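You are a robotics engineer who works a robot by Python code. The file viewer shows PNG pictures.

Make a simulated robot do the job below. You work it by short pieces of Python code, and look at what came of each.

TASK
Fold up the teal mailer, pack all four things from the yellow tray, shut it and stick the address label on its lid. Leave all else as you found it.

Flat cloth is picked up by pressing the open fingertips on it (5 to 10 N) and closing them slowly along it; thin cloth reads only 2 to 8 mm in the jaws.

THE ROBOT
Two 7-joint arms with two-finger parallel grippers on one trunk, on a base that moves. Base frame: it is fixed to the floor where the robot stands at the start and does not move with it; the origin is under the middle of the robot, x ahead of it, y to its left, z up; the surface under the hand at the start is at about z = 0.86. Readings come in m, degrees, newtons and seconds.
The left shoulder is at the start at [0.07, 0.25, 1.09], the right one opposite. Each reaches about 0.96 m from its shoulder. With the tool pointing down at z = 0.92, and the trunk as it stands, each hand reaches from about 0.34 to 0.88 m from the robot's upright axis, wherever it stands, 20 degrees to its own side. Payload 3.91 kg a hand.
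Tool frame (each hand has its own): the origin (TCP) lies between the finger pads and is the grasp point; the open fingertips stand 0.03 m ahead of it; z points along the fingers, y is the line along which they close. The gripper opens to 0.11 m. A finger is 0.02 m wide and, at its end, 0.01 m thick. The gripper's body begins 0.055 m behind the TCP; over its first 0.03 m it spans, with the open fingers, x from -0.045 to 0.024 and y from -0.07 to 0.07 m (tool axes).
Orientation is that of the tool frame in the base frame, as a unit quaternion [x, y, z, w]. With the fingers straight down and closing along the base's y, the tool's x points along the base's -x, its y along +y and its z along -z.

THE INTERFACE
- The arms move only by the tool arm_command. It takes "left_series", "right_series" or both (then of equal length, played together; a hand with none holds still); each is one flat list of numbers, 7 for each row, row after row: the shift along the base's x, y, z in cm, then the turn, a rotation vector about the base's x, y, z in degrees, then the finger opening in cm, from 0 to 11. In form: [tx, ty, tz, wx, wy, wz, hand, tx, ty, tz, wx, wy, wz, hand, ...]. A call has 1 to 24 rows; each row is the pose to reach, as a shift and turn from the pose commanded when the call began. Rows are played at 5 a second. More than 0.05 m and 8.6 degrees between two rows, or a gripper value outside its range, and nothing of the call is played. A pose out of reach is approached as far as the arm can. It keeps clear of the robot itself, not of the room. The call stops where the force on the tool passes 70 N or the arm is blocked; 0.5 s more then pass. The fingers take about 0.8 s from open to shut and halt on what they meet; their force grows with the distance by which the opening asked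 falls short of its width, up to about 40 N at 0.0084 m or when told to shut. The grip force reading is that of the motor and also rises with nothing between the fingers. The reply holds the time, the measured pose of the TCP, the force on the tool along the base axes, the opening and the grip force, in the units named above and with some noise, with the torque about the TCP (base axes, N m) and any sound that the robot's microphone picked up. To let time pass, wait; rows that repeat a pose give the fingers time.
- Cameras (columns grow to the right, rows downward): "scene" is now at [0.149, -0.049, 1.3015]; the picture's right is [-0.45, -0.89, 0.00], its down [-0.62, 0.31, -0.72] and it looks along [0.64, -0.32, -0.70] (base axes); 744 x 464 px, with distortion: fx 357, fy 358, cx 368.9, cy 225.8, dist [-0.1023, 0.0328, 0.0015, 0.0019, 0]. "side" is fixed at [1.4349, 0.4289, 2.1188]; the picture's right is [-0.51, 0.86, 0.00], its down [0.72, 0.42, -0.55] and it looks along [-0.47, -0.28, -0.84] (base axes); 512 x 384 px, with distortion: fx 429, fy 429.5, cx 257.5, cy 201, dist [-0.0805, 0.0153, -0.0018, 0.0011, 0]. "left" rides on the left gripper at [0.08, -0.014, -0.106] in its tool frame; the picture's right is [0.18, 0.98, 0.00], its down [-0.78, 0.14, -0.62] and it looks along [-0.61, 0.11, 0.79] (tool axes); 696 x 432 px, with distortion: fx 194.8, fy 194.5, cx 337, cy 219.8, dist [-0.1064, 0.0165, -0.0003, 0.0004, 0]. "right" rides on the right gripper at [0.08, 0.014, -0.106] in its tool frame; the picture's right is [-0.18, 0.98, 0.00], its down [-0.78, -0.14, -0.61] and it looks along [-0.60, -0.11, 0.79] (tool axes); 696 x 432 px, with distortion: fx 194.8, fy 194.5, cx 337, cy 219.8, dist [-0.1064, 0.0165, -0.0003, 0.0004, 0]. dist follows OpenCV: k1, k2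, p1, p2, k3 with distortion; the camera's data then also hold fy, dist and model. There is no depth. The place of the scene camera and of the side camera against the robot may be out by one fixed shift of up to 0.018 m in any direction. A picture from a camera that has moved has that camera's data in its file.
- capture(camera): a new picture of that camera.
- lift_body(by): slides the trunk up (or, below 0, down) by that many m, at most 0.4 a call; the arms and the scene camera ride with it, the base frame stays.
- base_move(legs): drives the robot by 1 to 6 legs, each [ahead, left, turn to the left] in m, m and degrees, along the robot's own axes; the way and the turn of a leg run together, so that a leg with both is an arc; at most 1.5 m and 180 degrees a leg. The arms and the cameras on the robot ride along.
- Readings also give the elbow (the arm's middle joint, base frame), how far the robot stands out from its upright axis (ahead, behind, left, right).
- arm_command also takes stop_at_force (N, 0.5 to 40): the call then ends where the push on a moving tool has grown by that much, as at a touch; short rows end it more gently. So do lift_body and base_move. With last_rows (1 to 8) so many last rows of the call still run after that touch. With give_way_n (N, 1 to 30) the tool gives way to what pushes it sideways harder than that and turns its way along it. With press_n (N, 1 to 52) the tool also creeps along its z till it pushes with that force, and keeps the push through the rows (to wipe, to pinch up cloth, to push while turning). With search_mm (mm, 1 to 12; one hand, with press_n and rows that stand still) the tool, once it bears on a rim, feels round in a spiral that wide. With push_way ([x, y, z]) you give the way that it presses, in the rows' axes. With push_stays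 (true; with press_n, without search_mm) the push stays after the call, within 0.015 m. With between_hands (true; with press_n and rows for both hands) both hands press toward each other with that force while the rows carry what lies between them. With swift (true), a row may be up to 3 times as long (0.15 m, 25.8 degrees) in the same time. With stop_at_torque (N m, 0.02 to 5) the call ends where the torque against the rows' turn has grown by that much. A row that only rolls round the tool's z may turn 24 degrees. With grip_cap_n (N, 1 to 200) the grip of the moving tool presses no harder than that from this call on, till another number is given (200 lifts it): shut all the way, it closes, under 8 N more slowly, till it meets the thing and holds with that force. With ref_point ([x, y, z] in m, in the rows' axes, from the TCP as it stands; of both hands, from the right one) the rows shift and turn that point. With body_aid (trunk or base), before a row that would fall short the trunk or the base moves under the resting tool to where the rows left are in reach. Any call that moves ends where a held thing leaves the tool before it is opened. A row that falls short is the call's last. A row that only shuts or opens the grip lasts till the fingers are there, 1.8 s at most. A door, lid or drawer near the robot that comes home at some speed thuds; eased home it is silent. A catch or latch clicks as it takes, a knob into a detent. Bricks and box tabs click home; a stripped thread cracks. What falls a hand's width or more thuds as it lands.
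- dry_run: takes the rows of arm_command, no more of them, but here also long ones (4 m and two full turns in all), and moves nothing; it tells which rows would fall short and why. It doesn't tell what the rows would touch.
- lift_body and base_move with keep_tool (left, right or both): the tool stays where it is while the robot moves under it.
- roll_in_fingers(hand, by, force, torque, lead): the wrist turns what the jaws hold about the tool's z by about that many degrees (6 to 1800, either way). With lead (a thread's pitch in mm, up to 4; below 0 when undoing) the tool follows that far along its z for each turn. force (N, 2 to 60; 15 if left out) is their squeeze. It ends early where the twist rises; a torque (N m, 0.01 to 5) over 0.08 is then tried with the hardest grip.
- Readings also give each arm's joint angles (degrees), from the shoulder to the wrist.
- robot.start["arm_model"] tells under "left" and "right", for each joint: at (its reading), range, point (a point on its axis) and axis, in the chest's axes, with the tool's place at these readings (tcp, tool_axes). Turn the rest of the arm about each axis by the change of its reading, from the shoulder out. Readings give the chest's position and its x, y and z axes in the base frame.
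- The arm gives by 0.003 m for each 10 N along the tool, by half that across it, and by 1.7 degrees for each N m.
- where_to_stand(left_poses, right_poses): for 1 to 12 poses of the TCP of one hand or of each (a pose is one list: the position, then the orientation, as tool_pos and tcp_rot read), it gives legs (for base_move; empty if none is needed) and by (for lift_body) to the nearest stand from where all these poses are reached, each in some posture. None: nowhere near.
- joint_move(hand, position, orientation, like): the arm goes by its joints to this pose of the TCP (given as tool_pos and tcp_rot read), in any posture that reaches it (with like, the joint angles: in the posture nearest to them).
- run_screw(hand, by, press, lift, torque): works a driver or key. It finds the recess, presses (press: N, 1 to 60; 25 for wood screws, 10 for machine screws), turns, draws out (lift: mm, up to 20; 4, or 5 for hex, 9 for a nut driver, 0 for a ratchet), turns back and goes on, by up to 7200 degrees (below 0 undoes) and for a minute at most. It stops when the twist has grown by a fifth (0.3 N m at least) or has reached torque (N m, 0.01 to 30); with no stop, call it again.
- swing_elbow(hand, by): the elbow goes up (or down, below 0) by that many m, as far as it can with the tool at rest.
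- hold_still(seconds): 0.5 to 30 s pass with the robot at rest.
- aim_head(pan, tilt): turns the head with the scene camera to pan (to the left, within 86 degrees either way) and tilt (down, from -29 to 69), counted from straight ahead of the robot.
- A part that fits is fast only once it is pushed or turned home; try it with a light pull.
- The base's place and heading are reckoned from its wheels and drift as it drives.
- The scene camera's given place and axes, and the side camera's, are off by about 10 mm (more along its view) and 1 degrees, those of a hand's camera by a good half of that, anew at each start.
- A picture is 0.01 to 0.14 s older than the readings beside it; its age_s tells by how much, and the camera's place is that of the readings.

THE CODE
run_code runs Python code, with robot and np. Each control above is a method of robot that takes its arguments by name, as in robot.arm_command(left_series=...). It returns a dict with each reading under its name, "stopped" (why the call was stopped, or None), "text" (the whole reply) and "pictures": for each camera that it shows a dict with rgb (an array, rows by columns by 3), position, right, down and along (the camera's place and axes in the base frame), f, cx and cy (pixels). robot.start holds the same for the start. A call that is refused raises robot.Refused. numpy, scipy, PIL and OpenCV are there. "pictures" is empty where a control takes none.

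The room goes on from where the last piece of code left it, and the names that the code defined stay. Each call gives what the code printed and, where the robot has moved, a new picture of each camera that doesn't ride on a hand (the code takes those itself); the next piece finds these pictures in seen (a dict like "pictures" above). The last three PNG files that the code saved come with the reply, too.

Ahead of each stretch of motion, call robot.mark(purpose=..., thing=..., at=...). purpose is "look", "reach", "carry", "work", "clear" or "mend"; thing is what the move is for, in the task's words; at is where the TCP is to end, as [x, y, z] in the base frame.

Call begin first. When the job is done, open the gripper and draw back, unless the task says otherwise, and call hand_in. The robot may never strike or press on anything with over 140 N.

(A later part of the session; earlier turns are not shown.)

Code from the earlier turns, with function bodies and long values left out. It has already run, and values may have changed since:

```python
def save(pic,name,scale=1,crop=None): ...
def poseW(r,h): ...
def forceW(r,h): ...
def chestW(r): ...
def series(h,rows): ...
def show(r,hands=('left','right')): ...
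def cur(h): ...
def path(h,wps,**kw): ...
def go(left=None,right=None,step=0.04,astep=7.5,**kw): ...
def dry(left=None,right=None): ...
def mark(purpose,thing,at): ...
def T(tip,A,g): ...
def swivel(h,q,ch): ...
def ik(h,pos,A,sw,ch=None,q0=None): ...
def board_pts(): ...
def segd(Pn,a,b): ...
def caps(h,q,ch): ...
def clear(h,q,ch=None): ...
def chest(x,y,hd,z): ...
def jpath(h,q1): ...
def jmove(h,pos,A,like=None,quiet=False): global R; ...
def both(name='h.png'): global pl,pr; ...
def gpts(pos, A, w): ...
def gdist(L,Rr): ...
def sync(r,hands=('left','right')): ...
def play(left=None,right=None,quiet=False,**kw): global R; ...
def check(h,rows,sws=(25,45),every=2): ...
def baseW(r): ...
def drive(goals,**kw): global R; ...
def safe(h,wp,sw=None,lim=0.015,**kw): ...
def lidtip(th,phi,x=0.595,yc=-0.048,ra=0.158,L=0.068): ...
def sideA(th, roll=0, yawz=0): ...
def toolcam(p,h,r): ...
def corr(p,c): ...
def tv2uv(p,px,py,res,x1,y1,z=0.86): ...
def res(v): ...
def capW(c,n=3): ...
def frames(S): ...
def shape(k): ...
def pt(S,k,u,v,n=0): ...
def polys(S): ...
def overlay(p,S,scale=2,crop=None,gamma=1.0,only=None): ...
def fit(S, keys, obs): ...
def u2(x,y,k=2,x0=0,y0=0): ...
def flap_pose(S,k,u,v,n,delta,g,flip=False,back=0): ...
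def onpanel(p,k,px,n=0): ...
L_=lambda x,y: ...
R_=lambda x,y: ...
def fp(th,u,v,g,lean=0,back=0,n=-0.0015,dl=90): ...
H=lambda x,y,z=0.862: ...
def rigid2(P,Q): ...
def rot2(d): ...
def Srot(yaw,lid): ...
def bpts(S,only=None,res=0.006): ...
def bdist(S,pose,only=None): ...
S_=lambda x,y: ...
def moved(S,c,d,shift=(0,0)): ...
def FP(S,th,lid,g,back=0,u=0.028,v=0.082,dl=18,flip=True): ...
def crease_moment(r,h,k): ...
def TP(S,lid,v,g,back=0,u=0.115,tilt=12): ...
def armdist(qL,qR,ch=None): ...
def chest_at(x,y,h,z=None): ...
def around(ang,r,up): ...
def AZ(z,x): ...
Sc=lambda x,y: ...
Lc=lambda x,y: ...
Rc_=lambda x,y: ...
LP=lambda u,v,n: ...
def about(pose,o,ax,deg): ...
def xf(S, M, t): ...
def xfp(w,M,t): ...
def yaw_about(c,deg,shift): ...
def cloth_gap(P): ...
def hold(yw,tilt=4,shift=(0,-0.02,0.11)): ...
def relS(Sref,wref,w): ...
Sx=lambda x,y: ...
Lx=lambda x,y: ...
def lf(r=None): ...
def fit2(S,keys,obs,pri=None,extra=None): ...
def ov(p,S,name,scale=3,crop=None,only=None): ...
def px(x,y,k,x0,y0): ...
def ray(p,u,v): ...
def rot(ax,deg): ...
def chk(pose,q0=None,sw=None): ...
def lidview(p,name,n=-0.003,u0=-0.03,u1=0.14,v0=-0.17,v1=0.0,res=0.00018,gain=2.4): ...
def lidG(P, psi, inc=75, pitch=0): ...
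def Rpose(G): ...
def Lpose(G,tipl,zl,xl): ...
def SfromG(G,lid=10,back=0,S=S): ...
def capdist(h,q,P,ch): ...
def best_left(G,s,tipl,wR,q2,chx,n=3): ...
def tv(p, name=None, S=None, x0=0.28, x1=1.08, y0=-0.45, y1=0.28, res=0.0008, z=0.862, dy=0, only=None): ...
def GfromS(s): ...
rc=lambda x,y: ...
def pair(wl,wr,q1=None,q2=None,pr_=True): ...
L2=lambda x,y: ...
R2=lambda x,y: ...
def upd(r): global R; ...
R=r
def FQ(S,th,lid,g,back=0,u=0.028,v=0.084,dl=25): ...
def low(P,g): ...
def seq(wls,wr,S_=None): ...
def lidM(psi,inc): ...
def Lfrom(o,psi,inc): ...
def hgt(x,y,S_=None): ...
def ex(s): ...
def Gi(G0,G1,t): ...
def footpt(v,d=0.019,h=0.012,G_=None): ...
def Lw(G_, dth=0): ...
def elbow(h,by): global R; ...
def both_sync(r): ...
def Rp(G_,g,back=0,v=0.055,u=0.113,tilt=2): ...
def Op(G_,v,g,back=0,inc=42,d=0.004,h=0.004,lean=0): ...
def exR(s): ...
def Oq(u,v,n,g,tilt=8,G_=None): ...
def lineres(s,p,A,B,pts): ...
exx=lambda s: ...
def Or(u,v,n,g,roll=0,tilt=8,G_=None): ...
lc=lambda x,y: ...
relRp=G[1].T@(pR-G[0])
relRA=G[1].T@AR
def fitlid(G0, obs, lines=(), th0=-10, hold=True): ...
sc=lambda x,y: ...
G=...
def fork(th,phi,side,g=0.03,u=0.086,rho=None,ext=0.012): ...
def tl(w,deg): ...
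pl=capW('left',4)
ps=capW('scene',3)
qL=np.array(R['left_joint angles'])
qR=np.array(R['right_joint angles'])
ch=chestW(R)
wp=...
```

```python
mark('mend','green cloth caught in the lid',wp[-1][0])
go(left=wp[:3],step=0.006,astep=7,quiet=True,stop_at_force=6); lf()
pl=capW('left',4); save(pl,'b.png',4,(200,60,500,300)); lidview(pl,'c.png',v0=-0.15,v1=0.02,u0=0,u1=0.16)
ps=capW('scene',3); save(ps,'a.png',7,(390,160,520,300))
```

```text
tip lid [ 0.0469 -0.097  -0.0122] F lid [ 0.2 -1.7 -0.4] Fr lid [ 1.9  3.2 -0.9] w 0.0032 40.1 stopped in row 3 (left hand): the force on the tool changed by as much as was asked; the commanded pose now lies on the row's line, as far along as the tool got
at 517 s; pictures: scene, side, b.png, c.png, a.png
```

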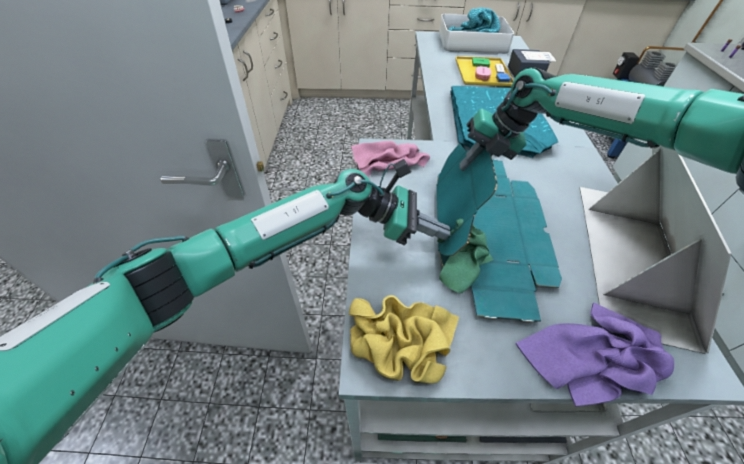

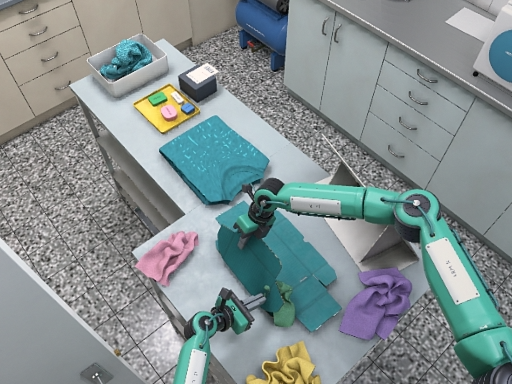

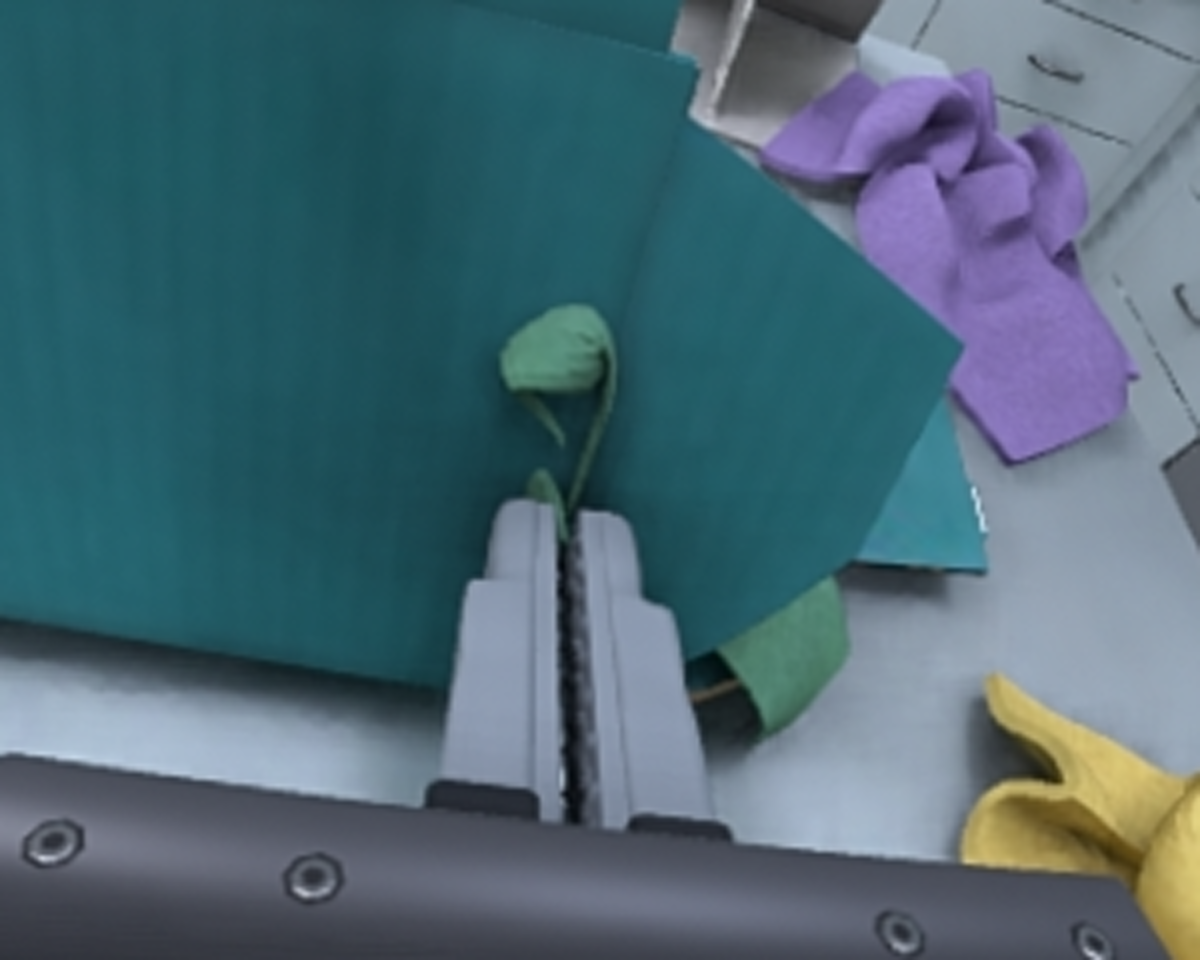

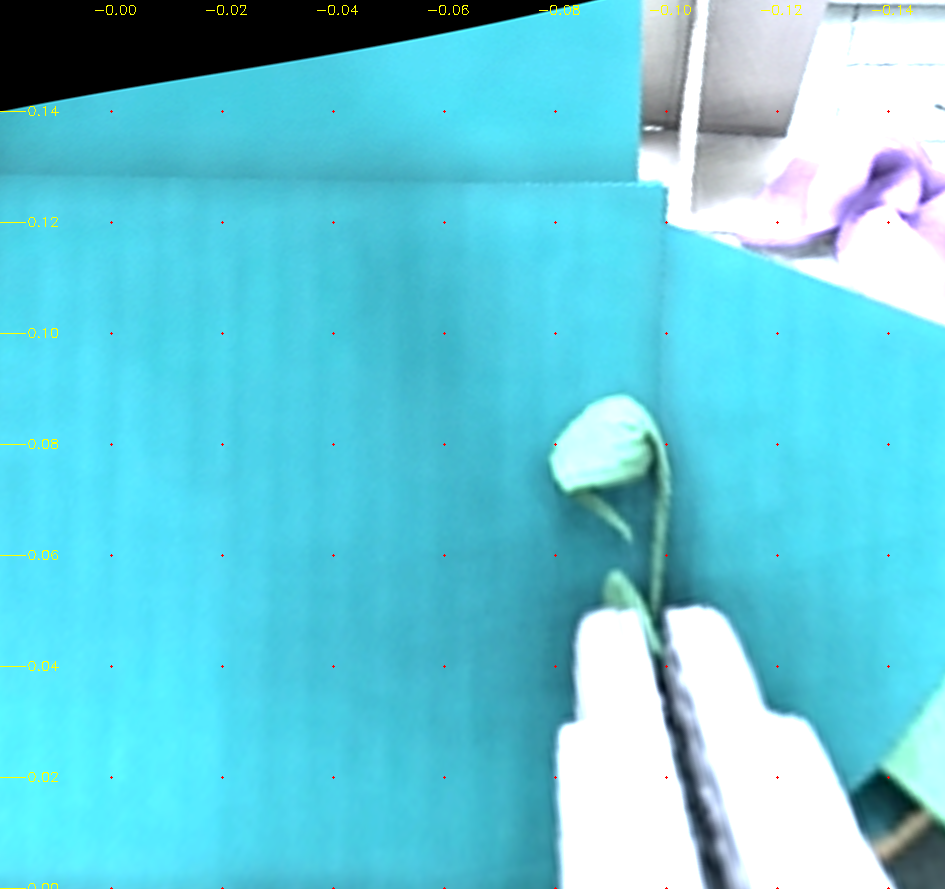

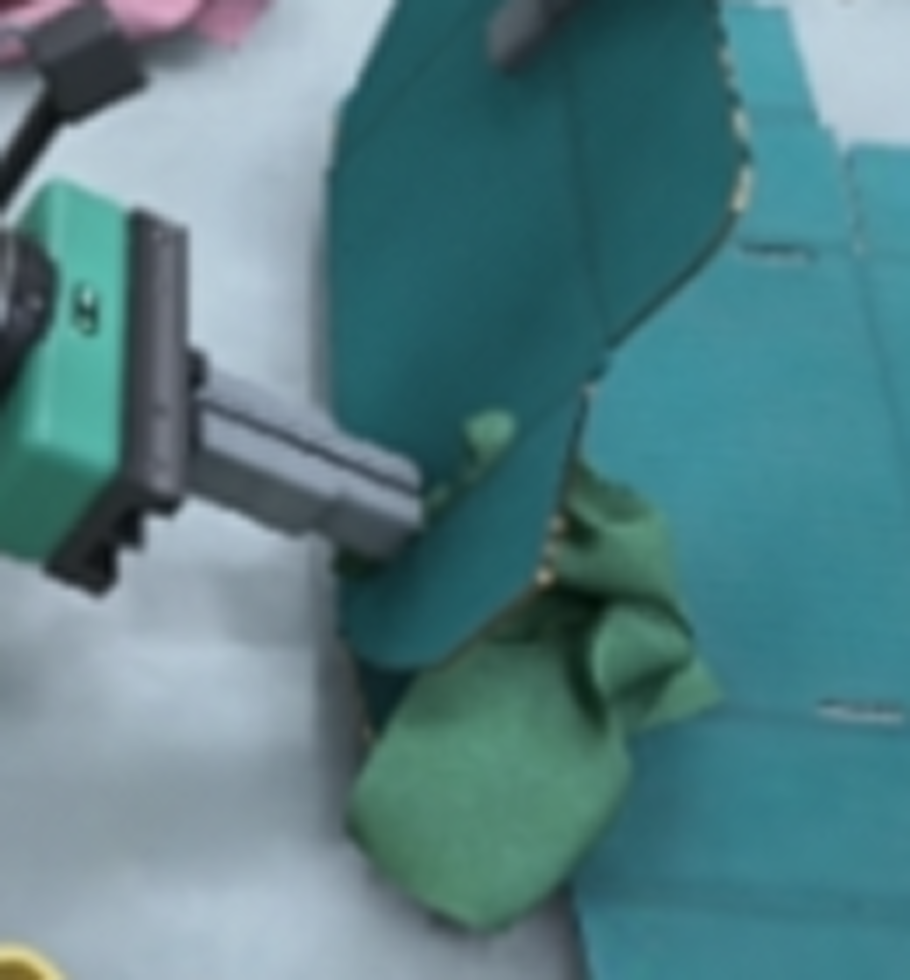

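```python
sync(R)
wp=[Or(0.05,-0.0985,-0.011,0,0,0),Or(0.066,-0.0985,-0.011,0,0,0)]
go(left=wp,step=0.004,astep=7,quiet=True,stop_at_force=8); lf()
pl=capW('left',4); save(pl,'b.png',4,(200,60,500,300)); lidview(pl,'c.png',v0=-0.15,v1=0.02,u0=0,u1=0.16)
ps=capW('scene',3); save(ps,'a.png',7,(390,160,520,300))
```

```text
tip lid [ 0.0553 -0.0991 -0.012 ] F lid [-2.  -1.2 -0.6] Fr lid [2.6 0.7 0.5] w 0.0032 39.9 stopped in row 6 (left hand): the force on the tool changed by as much as was asked; the commanded pose now lies on the row's line, as far along as the tool got
at 519 s; pictures: scene, side, b.png, c.png, a.png
```

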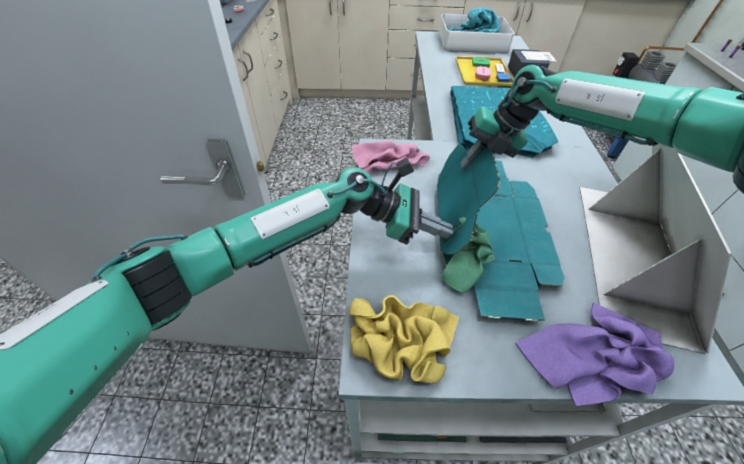

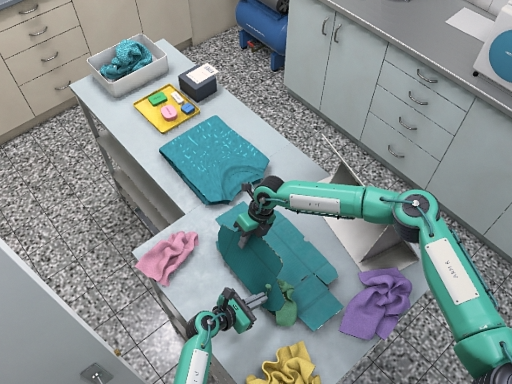

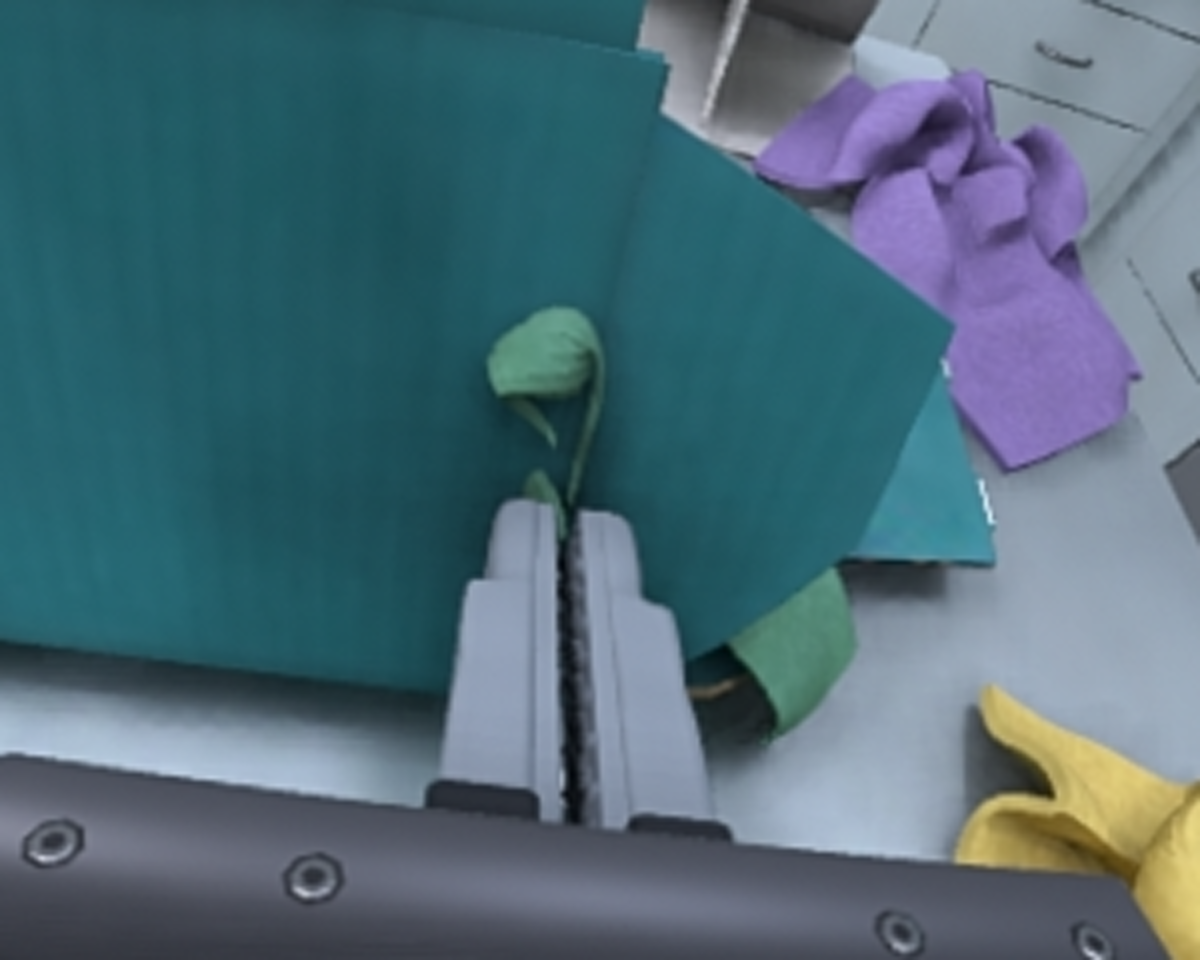

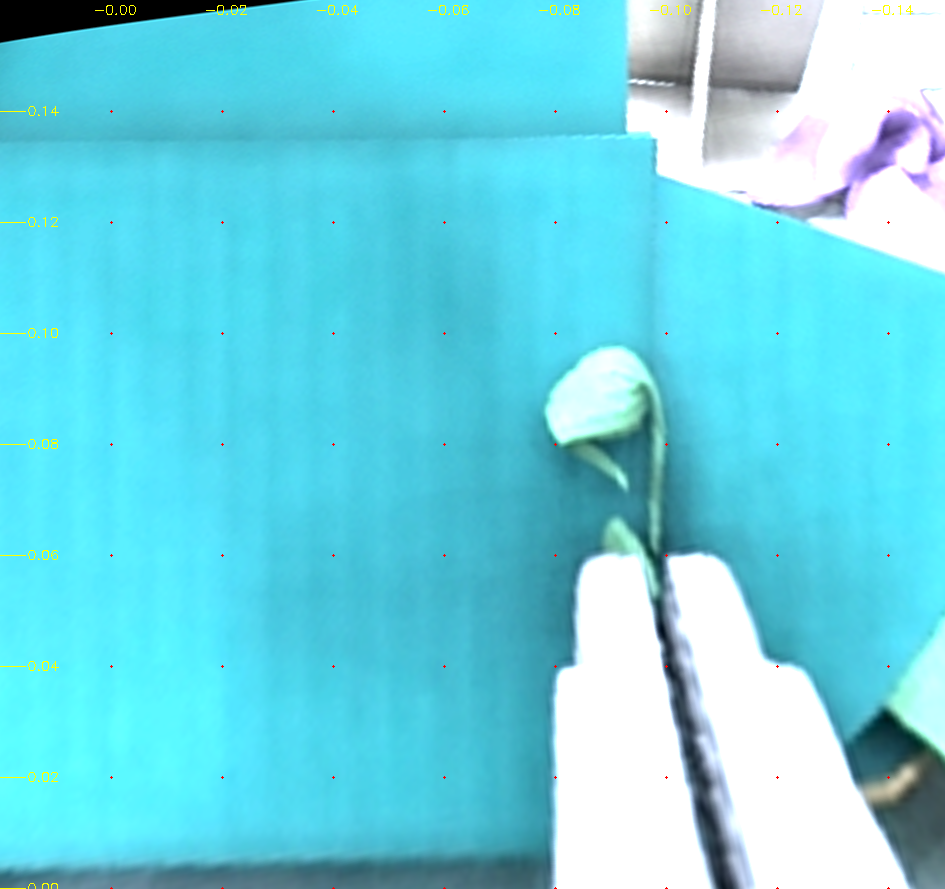

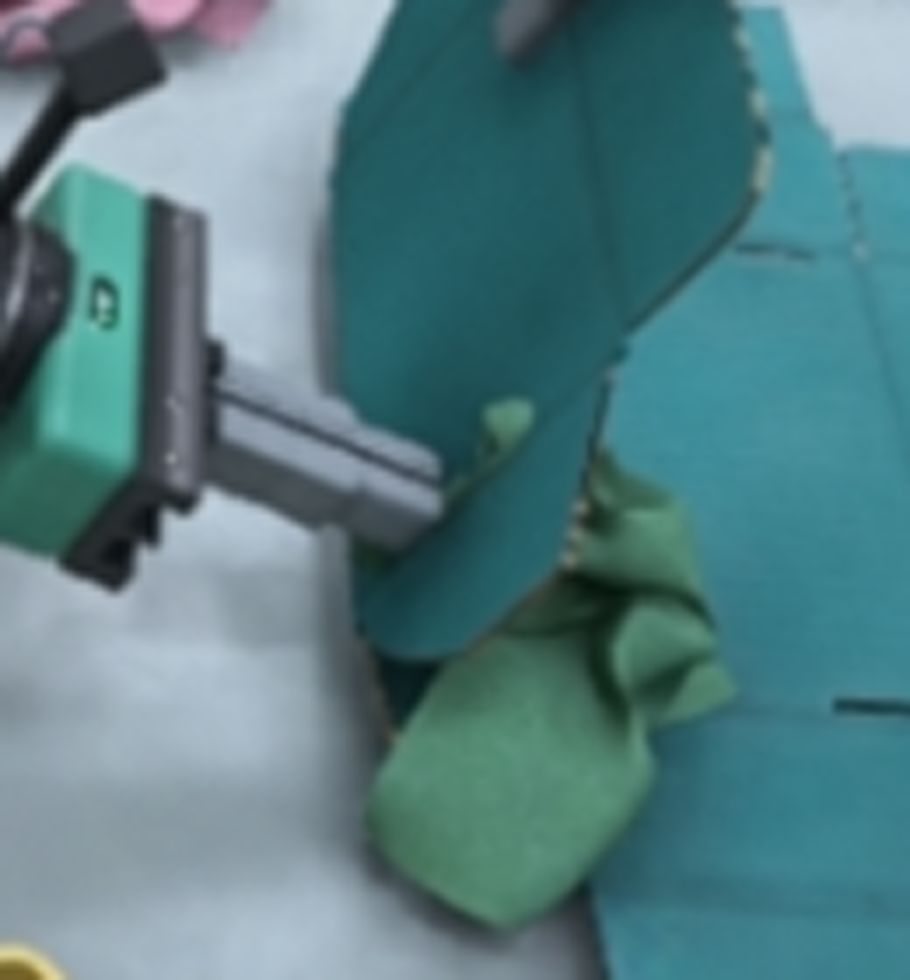

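```python
sync(R)
p_,A_,_=cur('right'); Gr=(None,A_@relRA.T if False else None)
M=A_@np.linalg.inv(relRA); o=p_-M@relRp
print('G from right hand',o,M,'\nold',G)
print('corner shift in lid frame',G[1].T@((o+M@np.array([0.128,-0.1,0]))-(G[0]+G[1]@np.array([0.128,-0.1,0]))))
pl=capW('left',4); save(pl,'b.png',2)
```

```text
G from right hand [0.7106 0.0032 0.8871] [[ 0.0372  0.9978 -0.0543]
 [-0.4065 -0.0345 -0.913 ]
 [ 0.9129 -0.056  -0.4043]] 
old (array([0.7176, 0.0028, 0.8792]), array([[-0.0117,  0.9968, -0.0788],
       [-0.4049, -0.0768, -0.9111],
       [ 0.9143, -0.0212, -0.4045]]))
corner shift in lid frame [ 0.0119 -0.0008 -0.0008]
at 519 s; pictures: b.png
```

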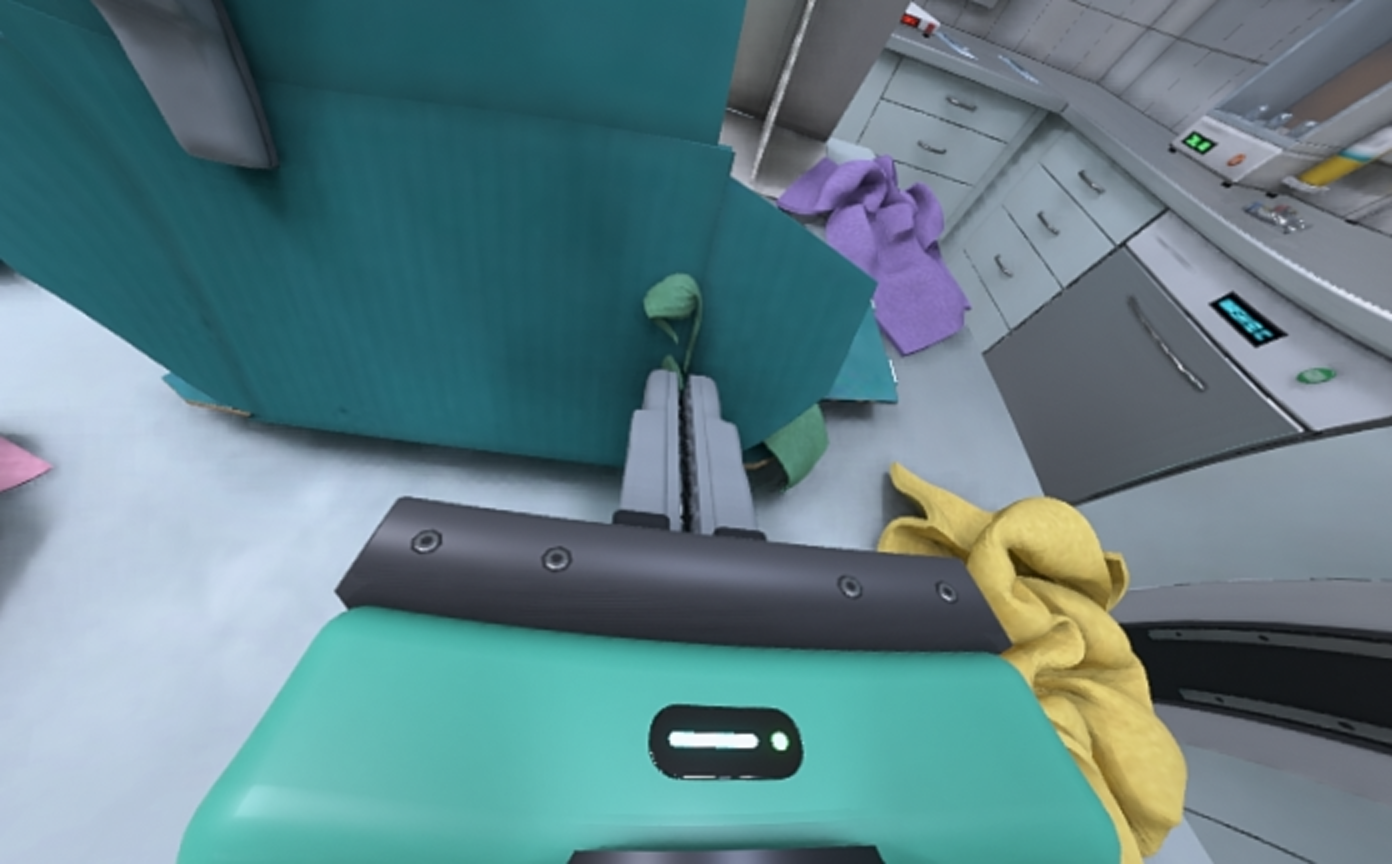

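```python
go(left=[Or(0.046,-0.098,-0.013,0,0,0)],right=[Rpose(G)],step=0.006,quiet=True); lf()
for v in (-0.086,-0.076):
    go(left=[Or(0.046,v,-0.015,0,0,0)],step=0.004,quiet=True); lf()
    if np.linalg.norm(forceW(R,'left'))>14: break
print(G[1].T@(poseW(R,'left')[0]+0.03*poseW(R,'left')[1][:,2]-G[0]))
pl=capW('left',4); save(pl,'b.png',4,(200,60,500,300)); lidview(pl,'c.png',v0=-0.15,v1=0.02,u0=0,u1=0.16)
```

```text
tip lid [ 0.046 -0.098 -0.013] F lid [-1.8  2.3  0.2] Fr lid [ 4.7 -2.4 -1.2] w 0.003 39.9 None
tip lid [ 0.046 -0.086 -0.015] F lid [-4.2 -9.8 -0.7] Fr lid [5.8 9.3 1.2] w 0.0032 40.3 None
tip lid [ 0.046 -0.076 -0.015] F lid [ -5.8 -18.1  -2.3] Fr lid [ 8.5 17.9  1.1] w 0.004 40.2 None
[ 0.0428 -0.083  -0.0133]
at 522 s; pictures: scene, side, b.png, c.png
```

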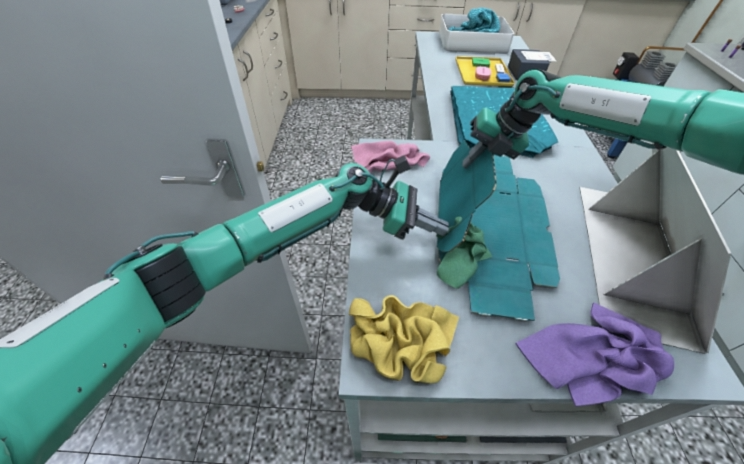

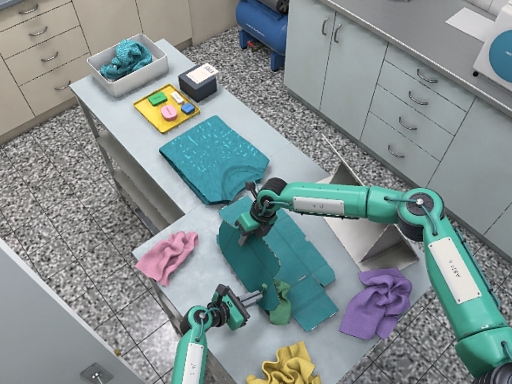

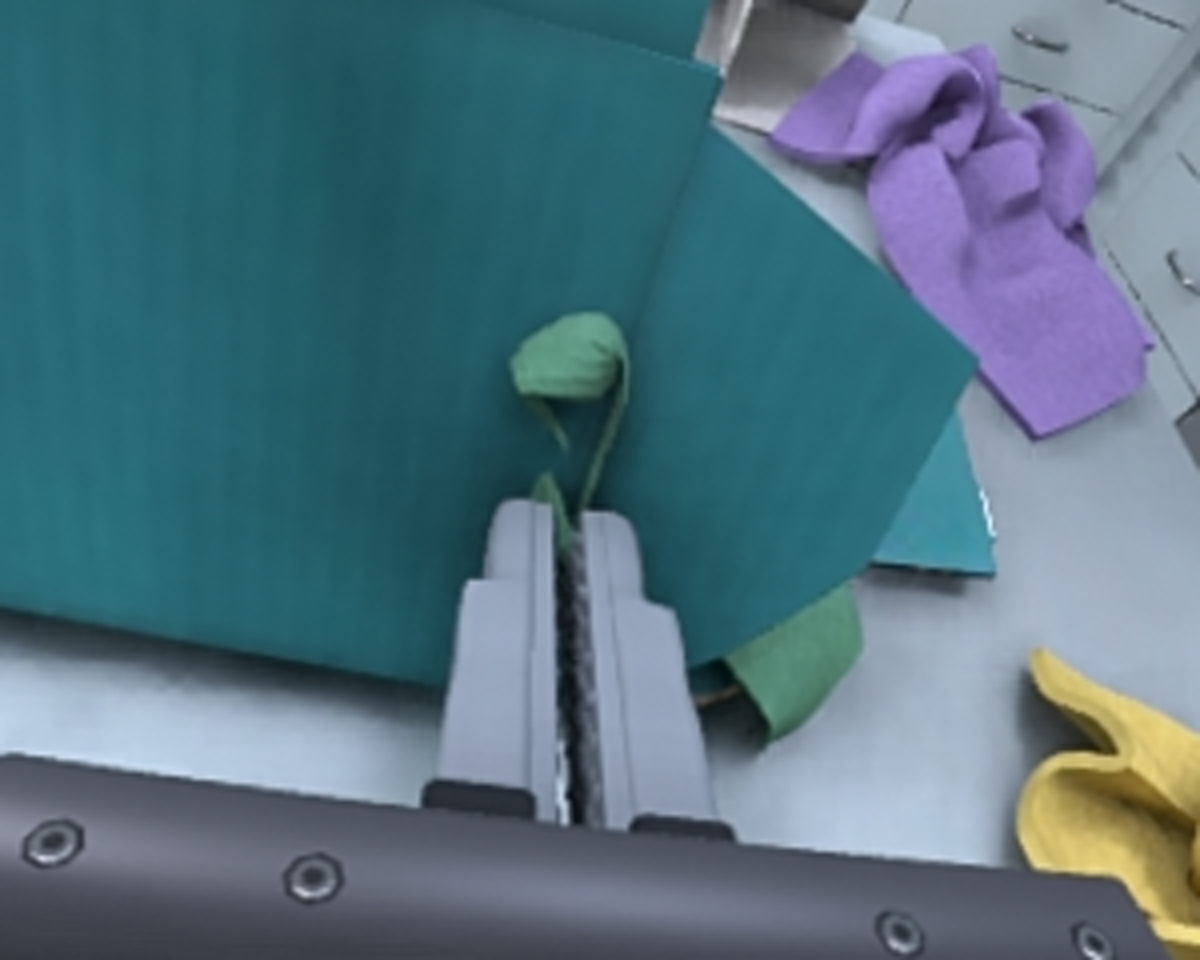

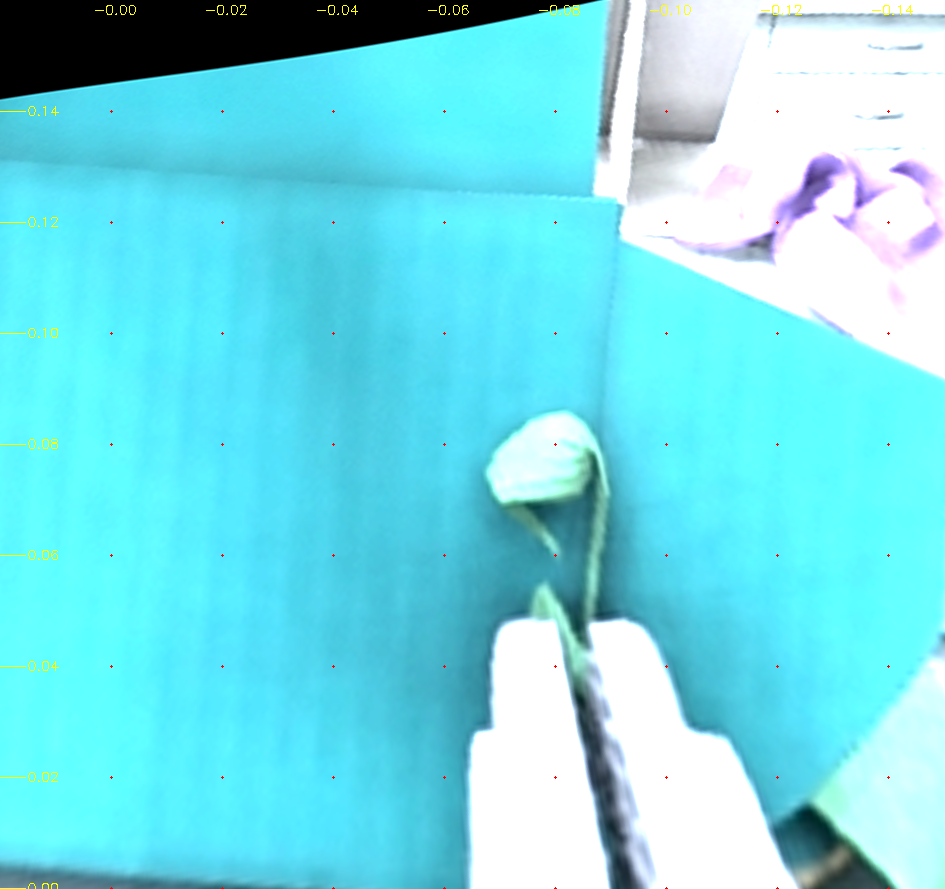

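```python
qL=np.array(R['left_joint angles']);qR=np.array(R['right_joint angles']);ch=chestW(R);swL=swivel('left',qL,ch);swR=swivel('right',qR,ch)
def back(w,d,g=None): return (w[0]-d*w[1][:,2],w[1],w[2] if g is None else g)
wp=[Or(0.046,-0.097,-0.013,0,0,0),Or(0.046,-0.097,-0.014,0.012,0,0),Or(0.05,-0.098,-0.03,0.03,0,0),Or(0.06,-0.11,-0.042,0.03,0,0),back(fork(3,55,'in'),0.03)]
sw=[fork(3,55,'in'),fork(20,50,'in'),fork(40,42,'in'),fork(60,30,'in',rho=0.045),fork(85,15,'in',rho=0.045),fork(100,7,'in',rho=0.045),fork(115,0,'in',rho=0.045)]
for w in wp+sw: pair(w,cur('right'))
mark('mend','green cloth caught in the lid',sw[-1][0])
go(left=wp[:1],step=0.008,quiet=True); lf()
go(left=wp[1:],step=0.012,quiet=True); lf()
pl=capW('left',4); save(pl,'b.png',4,(200,60,500,300))
ps=capW('scene',3); save(ps,'a.png',7,(390,160,520,300))
```

```text
[ 52.  10. -69.  64. -66.  49. -75.] 0.0 [  88.   34. -109.   62.  -60.   56.   26.] 0.0 arm 0.126 g 0.104 door 0.165 board 0.091
[ 52.  10. -69.  64. -66.  49. -75.] 0.0 [  88.   34. -109.   62.  -60.   56.   26.] 0.0 arm 0.127 g 0.104 door 0.164 board 0.091
[ 52.  12. -68.  67. -67.  50. -73.] 0.0 [  88.   34. -109.   62.  -60.   56.   26.] 0.0 arm 0.135 g 0.114 door 0.155 board 0.091
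[ 51.  14. -67.  72. -69.  50. -70.] 0.0 [  88.   34. -109.   62.  -60.   56.   26.] 0.0 arm 0.146 g 0.127 door 0.155 board 0.091
[  -7.  -23.  -25.  104. -164.   37.  -59.] 0.433 [  88.   34. -109.   62.  -60.   56.   26.] 0.0 arm 0.232 g 0.174 door 0.35 board 0.091
[  -3.  -23.  -25.   98. -164.   34.  -58.] 0.55 [  88.   34. -109.   62.  -60.   56.   26.] 0.0 arm 0.207 g 0.154 door 0.35 board 0.091
[   6.  -10.  -33.  100. -164.   38.  -39.] 0.426 [  88.   34. -109.   62.  -60.   56.   26.] 0.0 arm 0.202 g 0.15 door 0.328 board 0.091
[  32.   13.  -60.   99. -164.   33.    3.] 0.094 [  88.   34. -109.   62.  -60.   56.   26.] 0.0 arm 0.19 g 0.14 door 0.3 board 0.091
[  47.   20.  -72.   94. -135.   25.   -7.] 0.0 [  88.   34. -109.   62.  -60.   56.   26.] 0.0 arm 0.17 g 0.127 door 0.239 board 0.091
[ 50.  17. -68.  82. -88.  34. -51.] 0.0 [  88.   34. -109.   62.  -60.   56.   26.] 0.0 arm 0.142 g 0.112 door 0.181 board 0.091
[ 53.  14. -67.  73. -74.  44. -64.] 0.0 [  88.   34. -109.   62.  -60.   56.   26.] 0.0 arm 0.126 g 0.097 door 0.156 board 0.091
[ 56.   9. -67.  62. -66.  53. -73.] 0.0 [  88.   34. -109.   62.  -60.   56.   26.] 0.0 arm 0.111 g 0.084 door 0.141 board 0.091
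tip lid [ 0.046 -0.097 -0.013] F lid [-3.8  2.1  0.5] Fr lid [ 5.1 -0.2 -0.6] w 0.0033 40.5 None
tip lid [ 0.086  -0.1631 -0.0256] F lid [-0.5 -0.3 -0.3] Fr lid [ 2.1  0.9 -0.8] w 0.0299 0.1 None
at 527 s; pictures: scene, side, b.png, a.png
```

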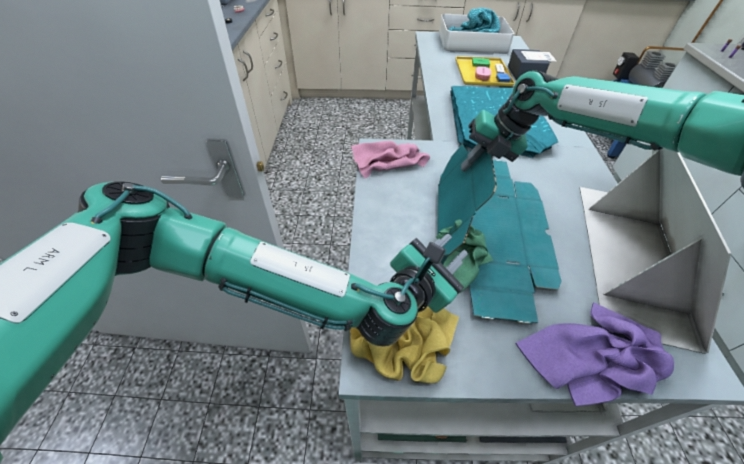

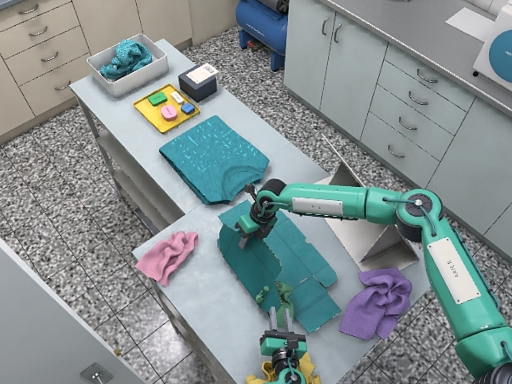

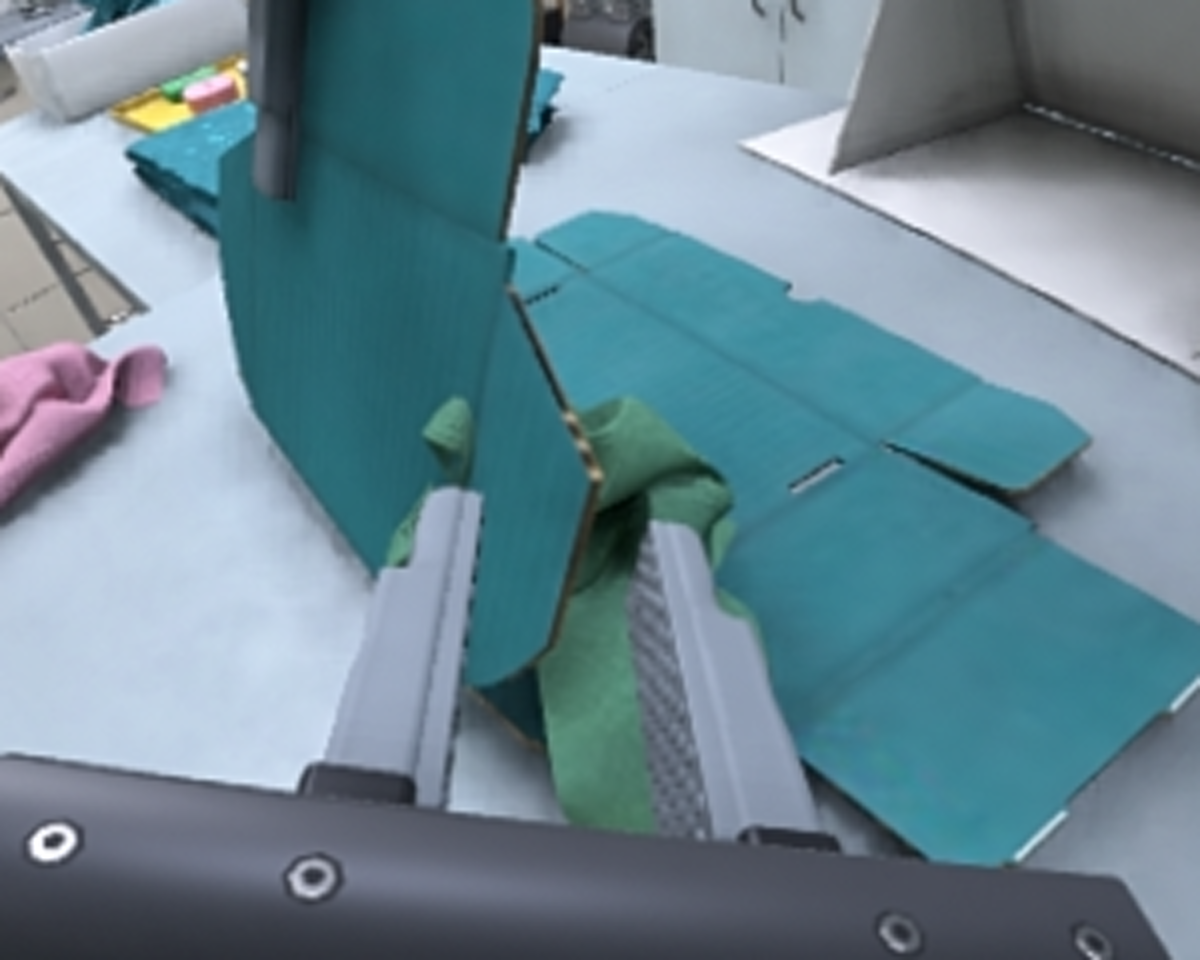

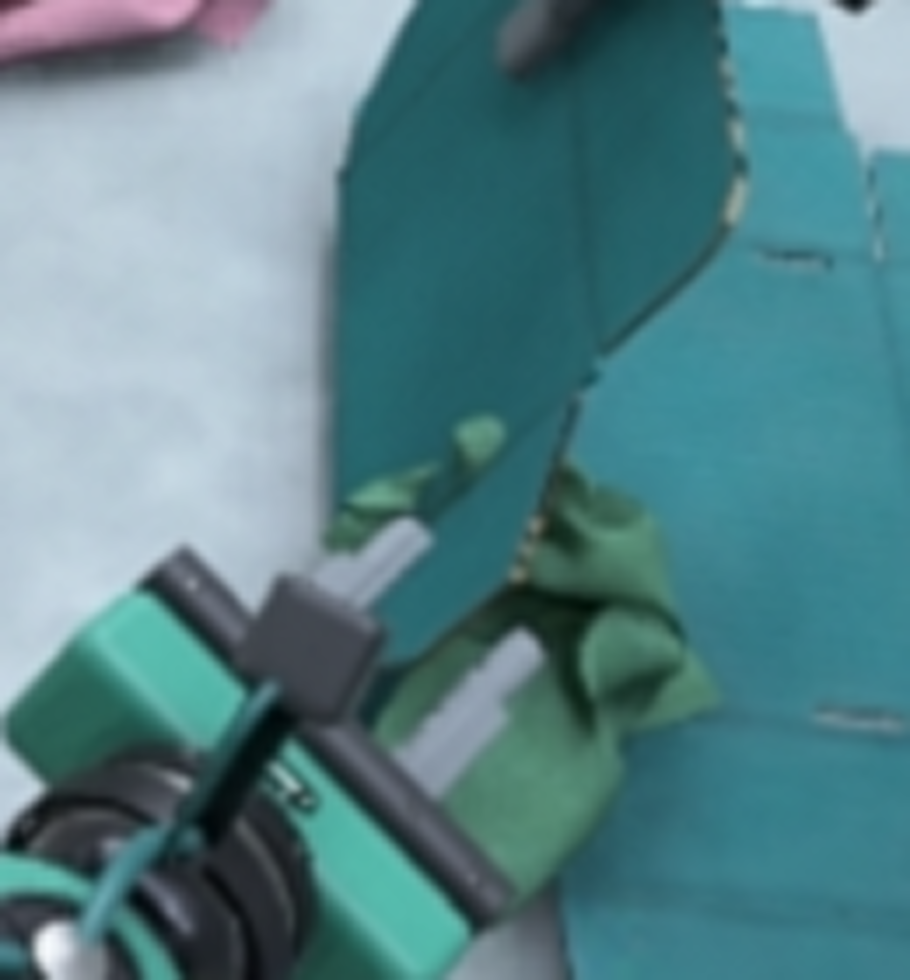

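```python
sw=[back(fork(8,52,'in'),0.012),fork(10,50,'in'),fork(25,46,'in'),fork(42,40,'in'),fork(60,30,'in',rho=0.045),fork(85,15,'in',rho=0.045),fork(100,7,'in',rho=0.045),fork(115,0,'in',rho=0.045)]
go(left=sw[:5],step=0.008,astep=5,quiet=True); lf()
pl=capW('left',3); save(pl,'a.png',4,(200,60,500,300))
go(left=sw[5:],step=0.008,astep=5,quiet=True); lf()
pl=capW('left',3); save(pl,'b.png',4,(200,60,500,300))
print(R['left_joint angles'])
```

```text
tip lid [ 0.086  -0.1108 -0.0472] F lid [ 0.6 -0.2  0.4] Fr lid [ 1.9  0.8 -0.9] w 0.03 0.9 None
tip lid [ 0.086  -0.0673 -0.0429] F lid [-0.1 -1.4  0.7] Fr lid [ 2.2  0.8 -0.8] w 0.0303 1.1 None
[73.9, 11.4, -101.1, 62.9, -21.5, 39.8, -92.2]
at 532 s; pictures: scene, side, a.png, b.png
```

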